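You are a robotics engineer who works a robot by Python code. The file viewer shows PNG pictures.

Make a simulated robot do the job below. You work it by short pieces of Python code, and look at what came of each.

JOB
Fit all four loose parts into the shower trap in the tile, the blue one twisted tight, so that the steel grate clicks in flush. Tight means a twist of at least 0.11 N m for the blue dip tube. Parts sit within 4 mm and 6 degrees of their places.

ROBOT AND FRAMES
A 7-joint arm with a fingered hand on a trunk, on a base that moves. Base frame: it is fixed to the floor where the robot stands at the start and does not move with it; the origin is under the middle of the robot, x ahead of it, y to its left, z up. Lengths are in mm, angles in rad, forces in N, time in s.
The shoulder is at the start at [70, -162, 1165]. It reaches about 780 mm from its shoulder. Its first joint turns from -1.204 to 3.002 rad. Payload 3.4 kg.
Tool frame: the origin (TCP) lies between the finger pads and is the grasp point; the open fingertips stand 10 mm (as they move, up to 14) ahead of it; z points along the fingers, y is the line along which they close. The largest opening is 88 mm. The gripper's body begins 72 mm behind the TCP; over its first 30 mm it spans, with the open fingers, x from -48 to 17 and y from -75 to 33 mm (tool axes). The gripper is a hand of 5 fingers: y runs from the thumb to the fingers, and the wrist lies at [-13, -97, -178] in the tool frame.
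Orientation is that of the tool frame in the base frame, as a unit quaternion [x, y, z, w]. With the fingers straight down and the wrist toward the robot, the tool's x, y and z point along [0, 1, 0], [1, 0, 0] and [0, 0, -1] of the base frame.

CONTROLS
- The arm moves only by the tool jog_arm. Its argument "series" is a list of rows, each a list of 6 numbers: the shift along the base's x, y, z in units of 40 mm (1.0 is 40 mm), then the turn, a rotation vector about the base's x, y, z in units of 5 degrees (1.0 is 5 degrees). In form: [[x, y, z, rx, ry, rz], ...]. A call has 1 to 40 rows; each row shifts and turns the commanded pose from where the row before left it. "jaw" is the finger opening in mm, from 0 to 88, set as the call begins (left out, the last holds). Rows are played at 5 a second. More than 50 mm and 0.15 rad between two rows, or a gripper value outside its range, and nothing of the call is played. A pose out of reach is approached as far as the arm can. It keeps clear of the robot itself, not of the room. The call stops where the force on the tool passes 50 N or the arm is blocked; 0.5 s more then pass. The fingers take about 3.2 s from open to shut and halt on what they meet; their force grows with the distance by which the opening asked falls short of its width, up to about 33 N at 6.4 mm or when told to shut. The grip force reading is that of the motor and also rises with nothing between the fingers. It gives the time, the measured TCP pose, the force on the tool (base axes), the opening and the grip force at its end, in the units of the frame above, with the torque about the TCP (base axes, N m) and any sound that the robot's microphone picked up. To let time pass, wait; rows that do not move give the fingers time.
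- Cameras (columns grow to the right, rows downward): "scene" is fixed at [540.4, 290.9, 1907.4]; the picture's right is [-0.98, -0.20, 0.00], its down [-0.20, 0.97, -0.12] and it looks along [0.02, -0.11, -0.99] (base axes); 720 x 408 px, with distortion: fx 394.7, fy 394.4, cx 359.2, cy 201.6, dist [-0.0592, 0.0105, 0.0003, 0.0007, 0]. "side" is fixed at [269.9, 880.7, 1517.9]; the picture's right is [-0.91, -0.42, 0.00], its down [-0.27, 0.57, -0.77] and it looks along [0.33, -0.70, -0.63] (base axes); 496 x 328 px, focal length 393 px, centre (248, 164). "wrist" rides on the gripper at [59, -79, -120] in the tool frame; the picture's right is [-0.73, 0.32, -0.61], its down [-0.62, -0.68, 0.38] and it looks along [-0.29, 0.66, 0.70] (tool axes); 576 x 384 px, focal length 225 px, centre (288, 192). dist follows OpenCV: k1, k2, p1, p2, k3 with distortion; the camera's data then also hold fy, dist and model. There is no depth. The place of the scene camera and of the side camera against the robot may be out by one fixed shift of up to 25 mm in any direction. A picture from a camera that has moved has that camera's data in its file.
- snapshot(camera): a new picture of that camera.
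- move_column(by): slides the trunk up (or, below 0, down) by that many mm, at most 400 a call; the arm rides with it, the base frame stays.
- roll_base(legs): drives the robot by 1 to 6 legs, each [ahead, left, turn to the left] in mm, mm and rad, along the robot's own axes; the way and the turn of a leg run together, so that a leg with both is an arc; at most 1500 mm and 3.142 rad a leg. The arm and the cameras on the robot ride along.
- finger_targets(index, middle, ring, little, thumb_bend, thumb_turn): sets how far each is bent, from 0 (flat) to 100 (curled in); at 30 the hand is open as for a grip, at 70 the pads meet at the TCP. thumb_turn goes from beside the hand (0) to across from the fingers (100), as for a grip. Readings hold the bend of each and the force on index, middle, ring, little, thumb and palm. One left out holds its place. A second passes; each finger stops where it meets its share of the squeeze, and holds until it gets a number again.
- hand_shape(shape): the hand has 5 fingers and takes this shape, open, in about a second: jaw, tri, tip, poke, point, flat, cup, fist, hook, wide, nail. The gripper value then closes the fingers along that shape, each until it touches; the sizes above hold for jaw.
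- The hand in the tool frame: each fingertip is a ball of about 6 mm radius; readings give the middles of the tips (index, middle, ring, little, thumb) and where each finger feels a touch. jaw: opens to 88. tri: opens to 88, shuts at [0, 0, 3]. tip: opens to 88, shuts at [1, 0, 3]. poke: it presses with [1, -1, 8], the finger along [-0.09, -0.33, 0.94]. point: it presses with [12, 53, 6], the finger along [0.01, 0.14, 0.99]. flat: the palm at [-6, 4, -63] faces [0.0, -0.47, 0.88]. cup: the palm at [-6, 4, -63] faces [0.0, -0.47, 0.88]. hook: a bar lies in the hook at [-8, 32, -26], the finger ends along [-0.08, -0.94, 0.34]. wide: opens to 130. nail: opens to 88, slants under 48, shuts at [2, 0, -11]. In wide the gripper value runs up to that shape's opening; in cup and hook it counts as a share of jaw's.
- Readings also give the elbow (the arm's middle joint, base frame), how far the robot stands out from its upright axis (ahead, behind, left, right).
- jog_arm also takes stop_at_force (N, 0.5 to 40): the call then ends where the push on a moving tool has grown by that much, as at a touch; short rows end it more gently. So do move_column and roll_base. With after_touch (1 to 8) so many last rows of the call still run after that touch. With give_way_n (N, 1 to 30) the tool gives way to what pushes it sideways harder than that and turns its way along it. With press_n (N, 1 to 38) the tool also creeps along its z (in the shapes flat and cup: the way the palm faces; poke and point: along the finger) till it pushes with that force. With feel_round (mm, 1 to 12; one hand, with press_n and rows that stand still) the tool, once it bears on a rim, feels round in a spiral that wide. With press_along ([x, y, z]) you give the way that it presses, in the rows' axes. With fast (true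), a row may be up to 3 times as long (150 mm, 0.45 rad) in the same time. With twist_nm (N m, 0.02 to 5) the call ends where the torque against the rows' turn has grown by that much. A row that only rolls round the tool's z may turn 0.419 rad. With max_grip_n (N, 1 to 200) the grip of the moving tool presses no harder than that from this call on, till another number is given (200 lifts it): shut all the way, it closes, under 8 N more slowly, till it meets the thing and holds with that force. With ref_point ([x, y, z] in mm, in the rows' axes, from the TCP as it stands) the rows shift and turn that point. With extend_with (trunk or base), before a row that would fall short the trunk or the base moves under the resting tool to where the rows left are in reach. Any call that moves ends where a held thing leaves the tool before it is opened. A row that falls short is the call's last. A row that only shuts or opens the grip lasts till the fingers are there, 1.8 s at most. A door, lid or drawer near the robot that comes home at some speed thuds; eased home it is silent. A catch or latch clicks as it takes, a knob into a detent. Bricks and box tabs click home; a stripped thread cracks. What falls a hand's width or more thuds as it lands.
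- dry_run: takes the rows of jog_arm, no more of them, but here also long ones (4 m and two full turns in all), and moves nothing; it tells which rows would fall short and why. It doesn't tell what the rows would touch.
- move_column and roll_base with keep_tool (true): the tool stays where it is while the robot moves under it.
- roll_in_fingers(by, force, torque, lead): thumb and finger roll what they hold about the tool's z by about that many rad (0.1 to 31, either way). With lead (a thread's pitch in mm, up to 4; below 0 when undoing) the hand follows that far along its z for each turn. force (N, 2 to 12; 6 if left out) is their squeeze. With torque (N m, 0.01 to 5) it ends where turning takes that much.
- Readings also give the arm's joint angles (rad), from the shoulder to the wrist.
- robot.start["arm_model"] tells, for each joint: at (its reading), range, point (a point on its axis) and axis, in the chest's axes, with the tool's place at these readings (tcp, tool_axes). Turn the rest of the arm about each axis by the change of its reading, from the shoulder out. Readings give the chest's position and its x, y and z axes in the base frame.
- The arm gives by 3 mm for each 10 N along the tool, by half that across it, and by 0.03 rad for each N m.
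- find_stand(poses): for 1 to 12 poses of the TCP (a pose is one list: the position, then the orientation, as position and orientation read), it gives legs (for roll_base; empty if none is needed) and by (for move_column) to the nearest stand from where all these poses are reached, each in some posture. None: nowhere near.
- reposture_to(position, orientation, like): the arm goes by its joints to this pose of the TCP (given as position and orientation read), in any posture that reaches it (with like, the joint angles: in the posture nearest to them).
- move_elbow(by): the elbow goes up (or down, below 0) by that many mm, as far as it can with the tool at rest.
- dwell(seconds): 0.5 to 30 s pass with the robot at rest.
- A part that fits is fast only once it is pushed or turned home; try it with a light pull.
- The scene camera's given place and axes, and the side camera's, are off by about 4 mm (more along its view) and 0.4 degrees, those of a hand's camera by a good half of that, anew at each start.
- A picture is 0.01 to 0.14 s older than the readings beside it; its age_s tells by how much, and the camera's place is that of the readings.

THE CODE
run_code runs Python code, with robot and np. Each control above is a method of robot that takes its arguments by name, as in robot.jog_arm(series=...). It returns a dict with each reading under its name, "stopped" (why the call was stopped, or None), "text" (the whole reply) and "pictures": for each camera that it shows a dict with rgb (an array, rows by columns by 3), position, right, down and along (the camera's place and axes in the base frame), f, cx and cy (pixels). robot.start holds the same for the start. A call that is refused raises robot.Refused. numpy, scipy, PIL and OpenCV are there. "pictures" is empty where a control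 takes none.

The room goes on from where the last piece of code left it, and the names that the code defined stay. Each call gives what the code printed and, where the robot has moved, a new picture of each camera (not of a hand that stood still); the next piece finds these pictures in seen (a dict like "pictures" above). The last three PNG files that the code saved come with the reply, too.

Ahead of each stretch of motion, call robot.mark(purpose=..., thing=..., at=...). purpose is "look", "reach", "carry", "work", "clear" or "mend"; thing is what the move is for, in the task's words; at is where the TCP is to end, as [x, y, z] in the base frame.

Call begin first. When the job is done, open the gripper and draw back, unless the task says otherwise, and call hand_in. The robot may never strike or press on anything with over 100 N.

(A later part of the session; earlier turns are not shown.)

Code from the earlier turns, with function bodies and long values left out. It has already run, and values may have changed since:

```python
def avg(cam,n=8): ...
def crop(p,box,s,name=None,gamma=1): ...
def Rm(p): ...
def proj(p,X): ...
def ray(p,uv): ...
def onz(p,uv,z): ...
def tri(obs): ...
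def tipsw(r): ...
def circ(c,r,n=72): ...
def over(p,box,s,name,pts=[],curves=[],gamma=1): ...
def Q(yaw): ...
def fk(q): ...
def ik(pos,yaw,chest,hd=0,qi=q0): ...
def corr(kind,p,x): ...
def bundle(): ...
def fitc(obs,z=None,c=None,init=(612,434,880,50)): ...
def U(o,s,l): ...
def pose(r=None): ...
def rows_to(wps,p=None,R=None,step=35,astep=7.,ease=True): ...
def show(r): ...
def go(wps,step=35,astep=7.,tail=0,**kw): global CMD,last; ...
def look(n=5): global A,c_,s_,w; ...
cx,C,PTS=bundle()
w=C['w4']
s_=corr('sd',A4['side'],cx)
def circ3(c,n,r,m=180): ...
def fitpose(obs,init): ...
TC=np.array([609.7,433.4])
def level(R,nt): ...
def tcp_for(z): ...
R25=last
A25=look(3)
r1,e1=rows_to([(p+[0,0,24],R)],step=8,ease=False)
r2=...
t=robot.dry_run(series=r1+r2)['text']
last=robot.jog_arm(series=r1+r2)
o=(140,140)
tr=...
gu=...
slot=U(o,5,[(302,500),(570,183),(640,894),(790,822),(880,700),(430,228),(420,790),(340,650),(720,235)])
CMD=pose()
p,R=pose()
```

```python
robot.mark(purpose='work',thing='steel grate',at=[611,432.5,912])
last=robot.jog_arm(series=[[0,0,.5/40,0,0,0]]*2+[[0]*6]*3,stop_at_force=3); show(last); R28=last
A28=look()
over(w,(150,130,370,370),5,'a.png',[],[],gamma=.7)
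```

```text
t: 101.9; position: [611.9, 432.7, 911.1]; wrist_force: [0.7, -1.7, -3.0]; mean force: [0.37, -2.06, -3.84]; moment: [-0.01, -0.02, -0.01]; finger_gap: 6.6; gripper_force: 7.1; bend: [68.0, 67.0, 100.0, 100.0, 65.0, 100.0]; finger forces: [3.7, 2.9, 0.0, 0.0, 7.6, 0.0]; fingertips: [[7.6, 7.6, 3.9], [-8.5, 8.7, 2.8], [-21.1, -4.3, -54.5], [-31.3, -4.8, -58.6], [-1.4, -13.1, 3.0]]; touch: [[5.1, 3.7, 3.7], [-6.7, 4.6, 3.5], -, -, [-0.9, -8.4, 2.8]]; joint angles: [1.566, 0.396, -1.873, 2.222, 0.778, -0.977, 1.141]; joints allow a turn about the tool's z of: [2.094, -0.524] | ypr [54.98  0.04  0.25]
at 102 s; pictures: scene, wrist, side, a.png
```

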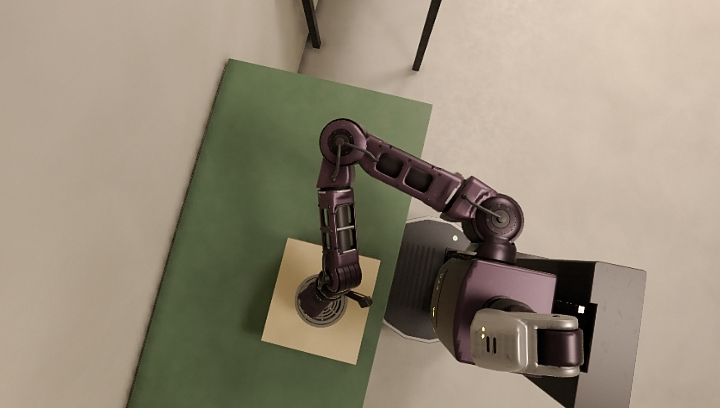

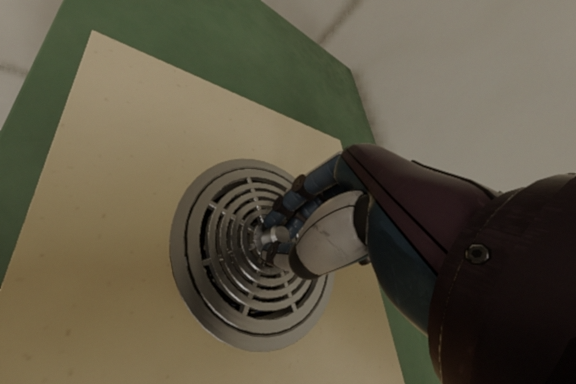

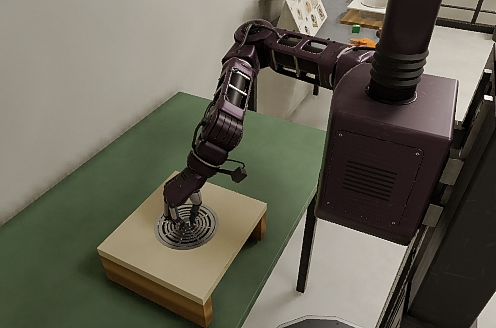

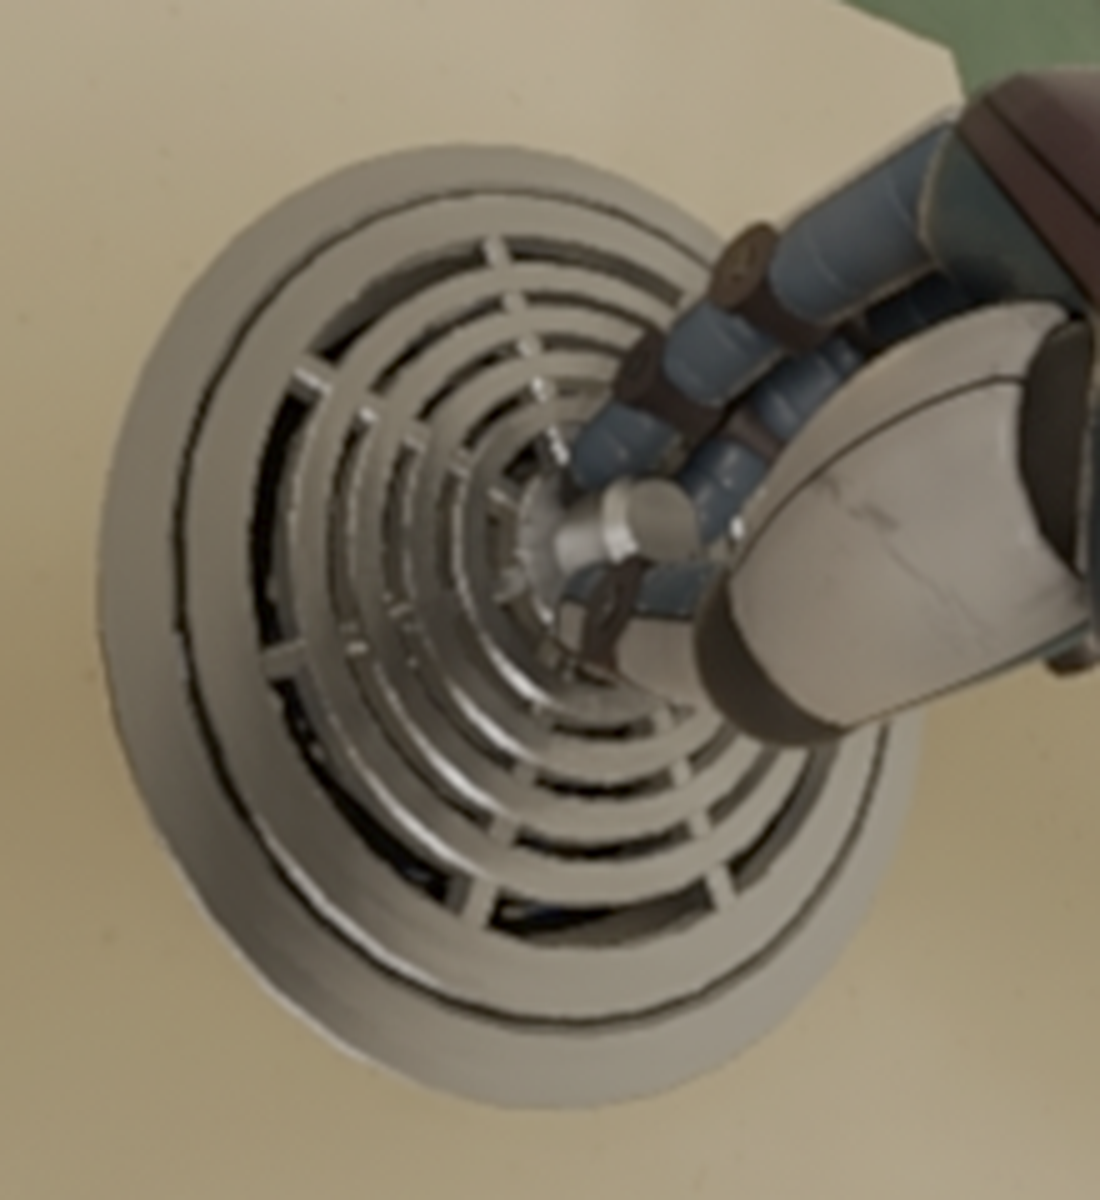

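```python
robot.mark(purpose='clear',thing='steel grate',at=[615,320,1050])
last=robot.jog_arm(series=[[0]*6]*2,jaw=36); show(last)
assert last['finger_gap']>22
CMD=pose(); p,R=CMD
go([(p+[0,0,40],R),([615,320,1050],55)],step=28,jaw=70)
A29=look()
over(s_,(145,190,230,260),12,'a.png',[[*TC,915]],[circ([*TC,900.5],58)],gamma=.8)
over(c_,(285,265,355,335),14,'b.png',[[*TC,915]],[circ([*TC,900.5],58)],gamma=.8)
over(c_,(250,225,395,375),6,'c.png',[PTS[k] for k in ('t1','t2','t3','t4')])
```

```text
t: 103.6; position: [610.3, 432.5, 912.5]; wrist_force: [-0.6, -0.7, -0.6]; mean force: [0.21, -0.27, -1.06]; moment: [0.0, 0.01, -0.02]; finger_gap: 35.8; gripper_force: 0.1; bend: [54.0, 53.0, 95.0, 96.0, 54.0, 100.0]; finger forces: [0.0, 0.0, 0.0, 0.0, 0.0, 0.0]; fingertips: [[7.5, 22.9, 2.9], [-7.0, 24.1, 4.0], [-20.7, -5.0, -47.3], [-31.2, -7.2, -51.8], [-0.5, -25.6, 3.1]]; joint angles: [1.567, 0.398, -1.873, 2.224, 0.78, -0.977, 1.14]; joints allow a turn about the tool's z of: [2.094, -0.524] | ypr [54.98  0.04  0.25]
t: 105.7; position: [615.0, 321.1, 1050.1]; wrist_force: [-1.2, -0.2, -0.2]; moment: [-0.02, 0.02, 0.0]; finger_gap: 70.8; gripper_force: 0.2; bend: [38.0, 38.0, 95.0, 96.0, 38.0, 98.0]; finger forces: [0.0, 0.1, 0.1, 0.1, 0.0, 0.1]; fingertips: [[7.0, 40.9, 3.9], [-6.7, 40.7, 3.7], [-20.7, -5.0, -47.3], [-31.2, -7.2, -51.8], [-0.5, -41.7, 3.6]]; joint angles: [1.958, 0.846, -1.747, 2.384, 1.433, -0.934, 0.688]; joints allow a turn about the tool's z of: [2.967, -2.094] | ypr [54.98  0.   -0.  ]
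at 106 s; pictures: scene, wrist, side, a.png, b.png, c.png
```

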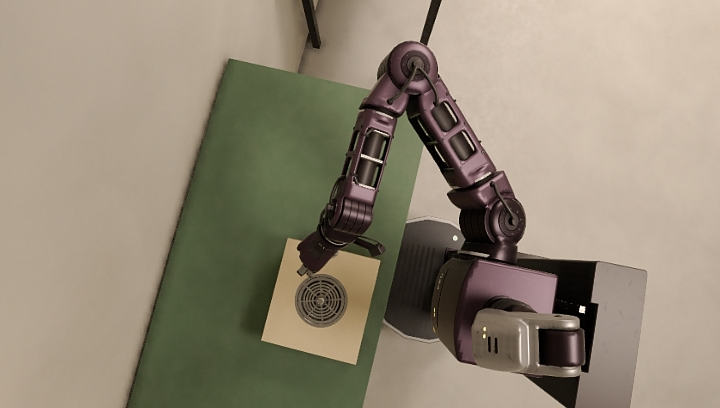

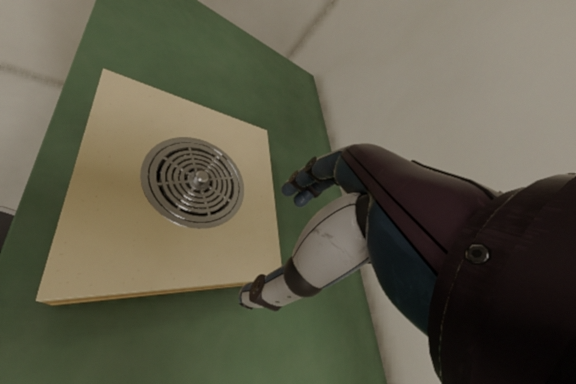

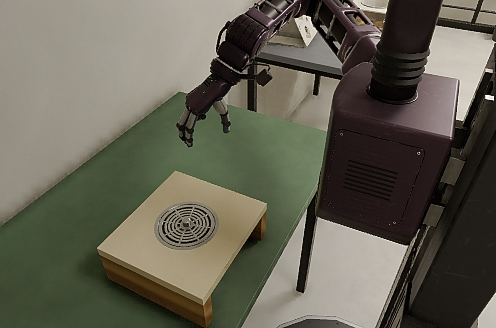

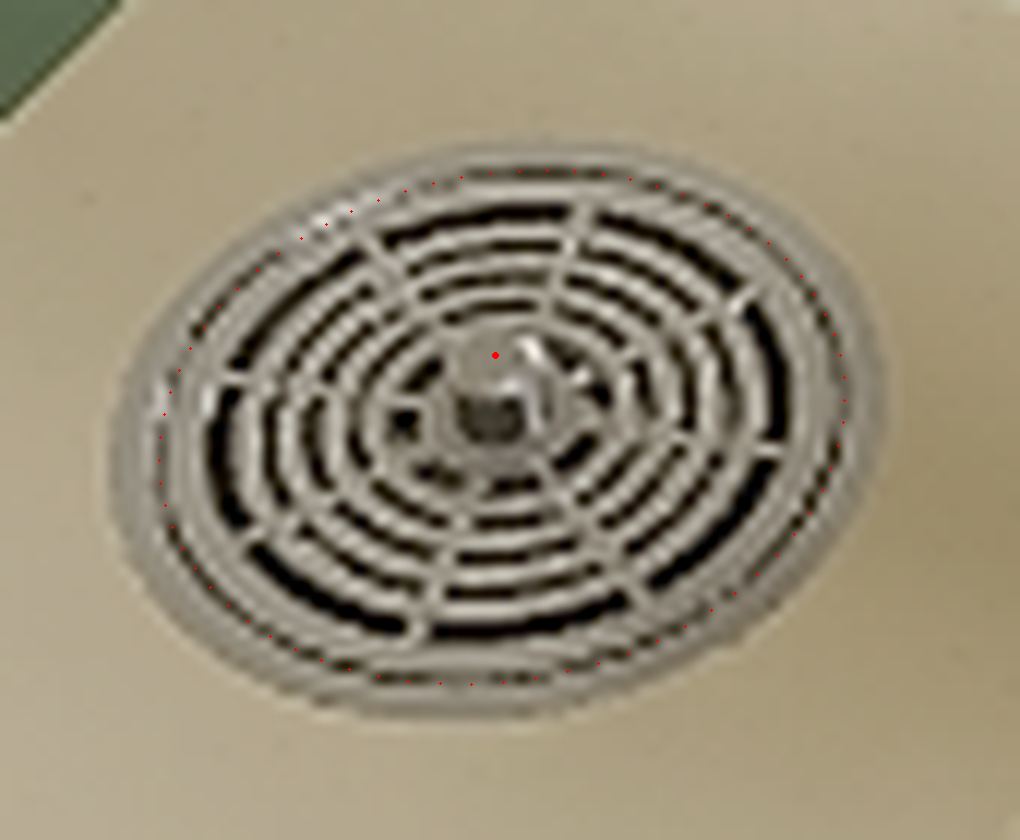

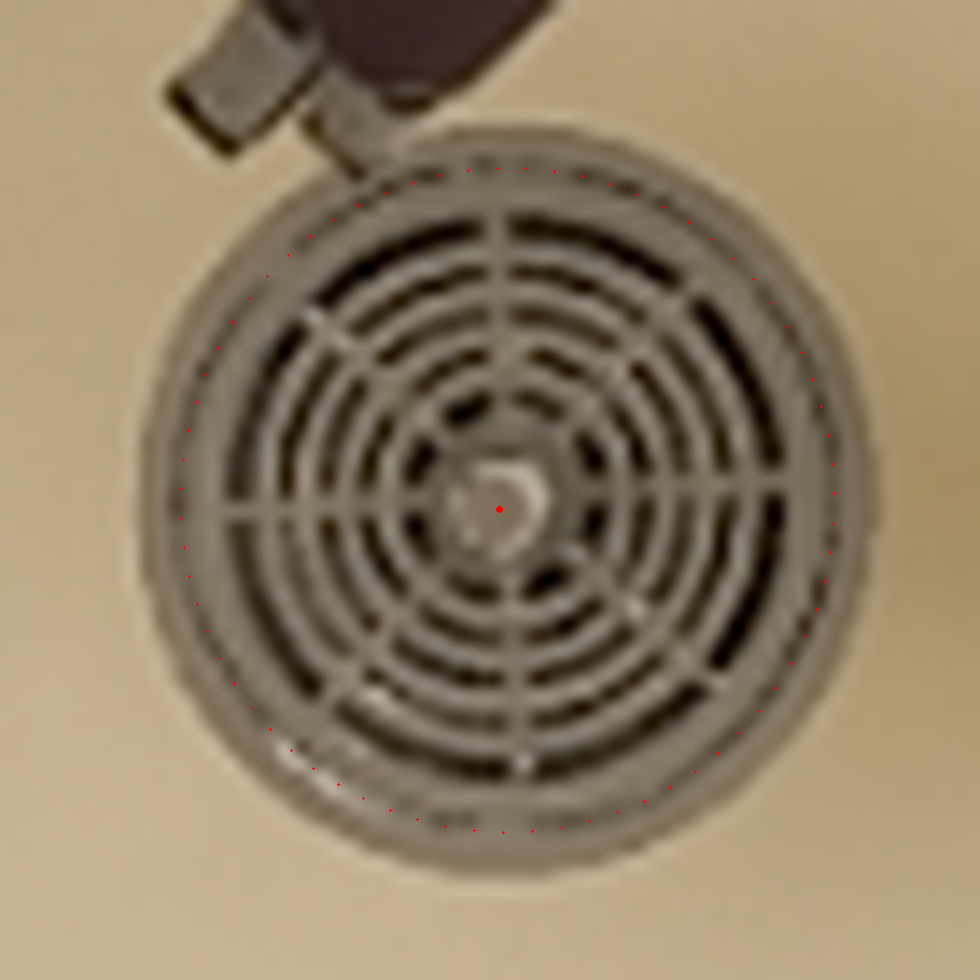

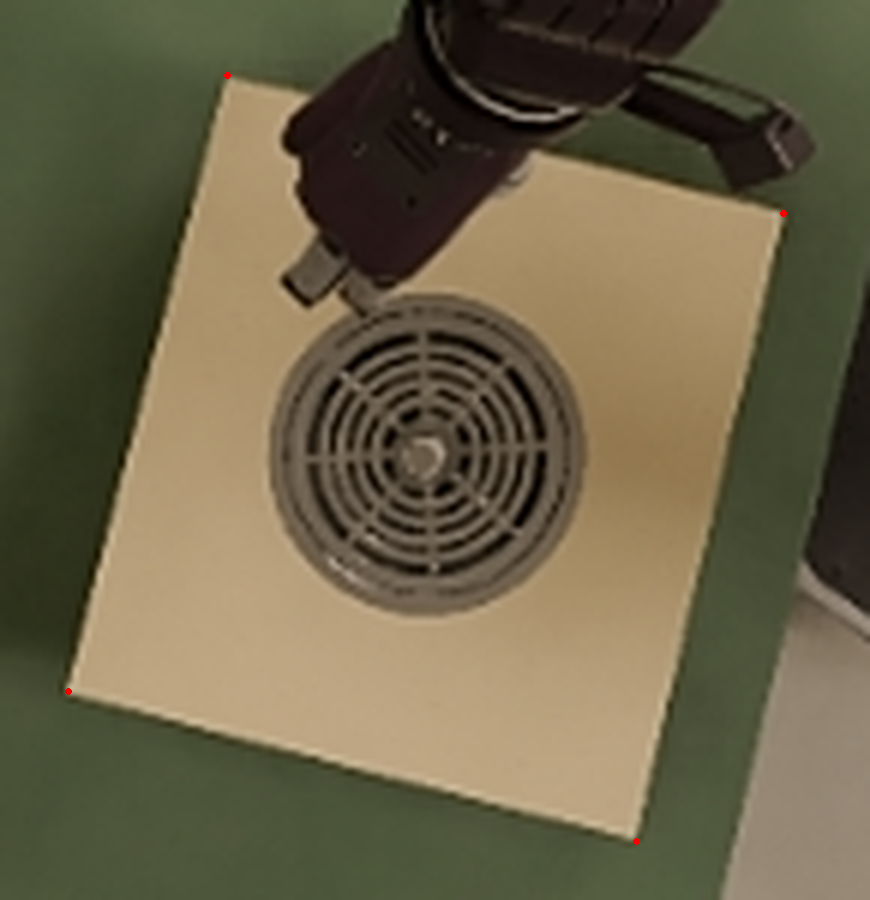

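Request:
hand_in()

```text
Handed in.
```

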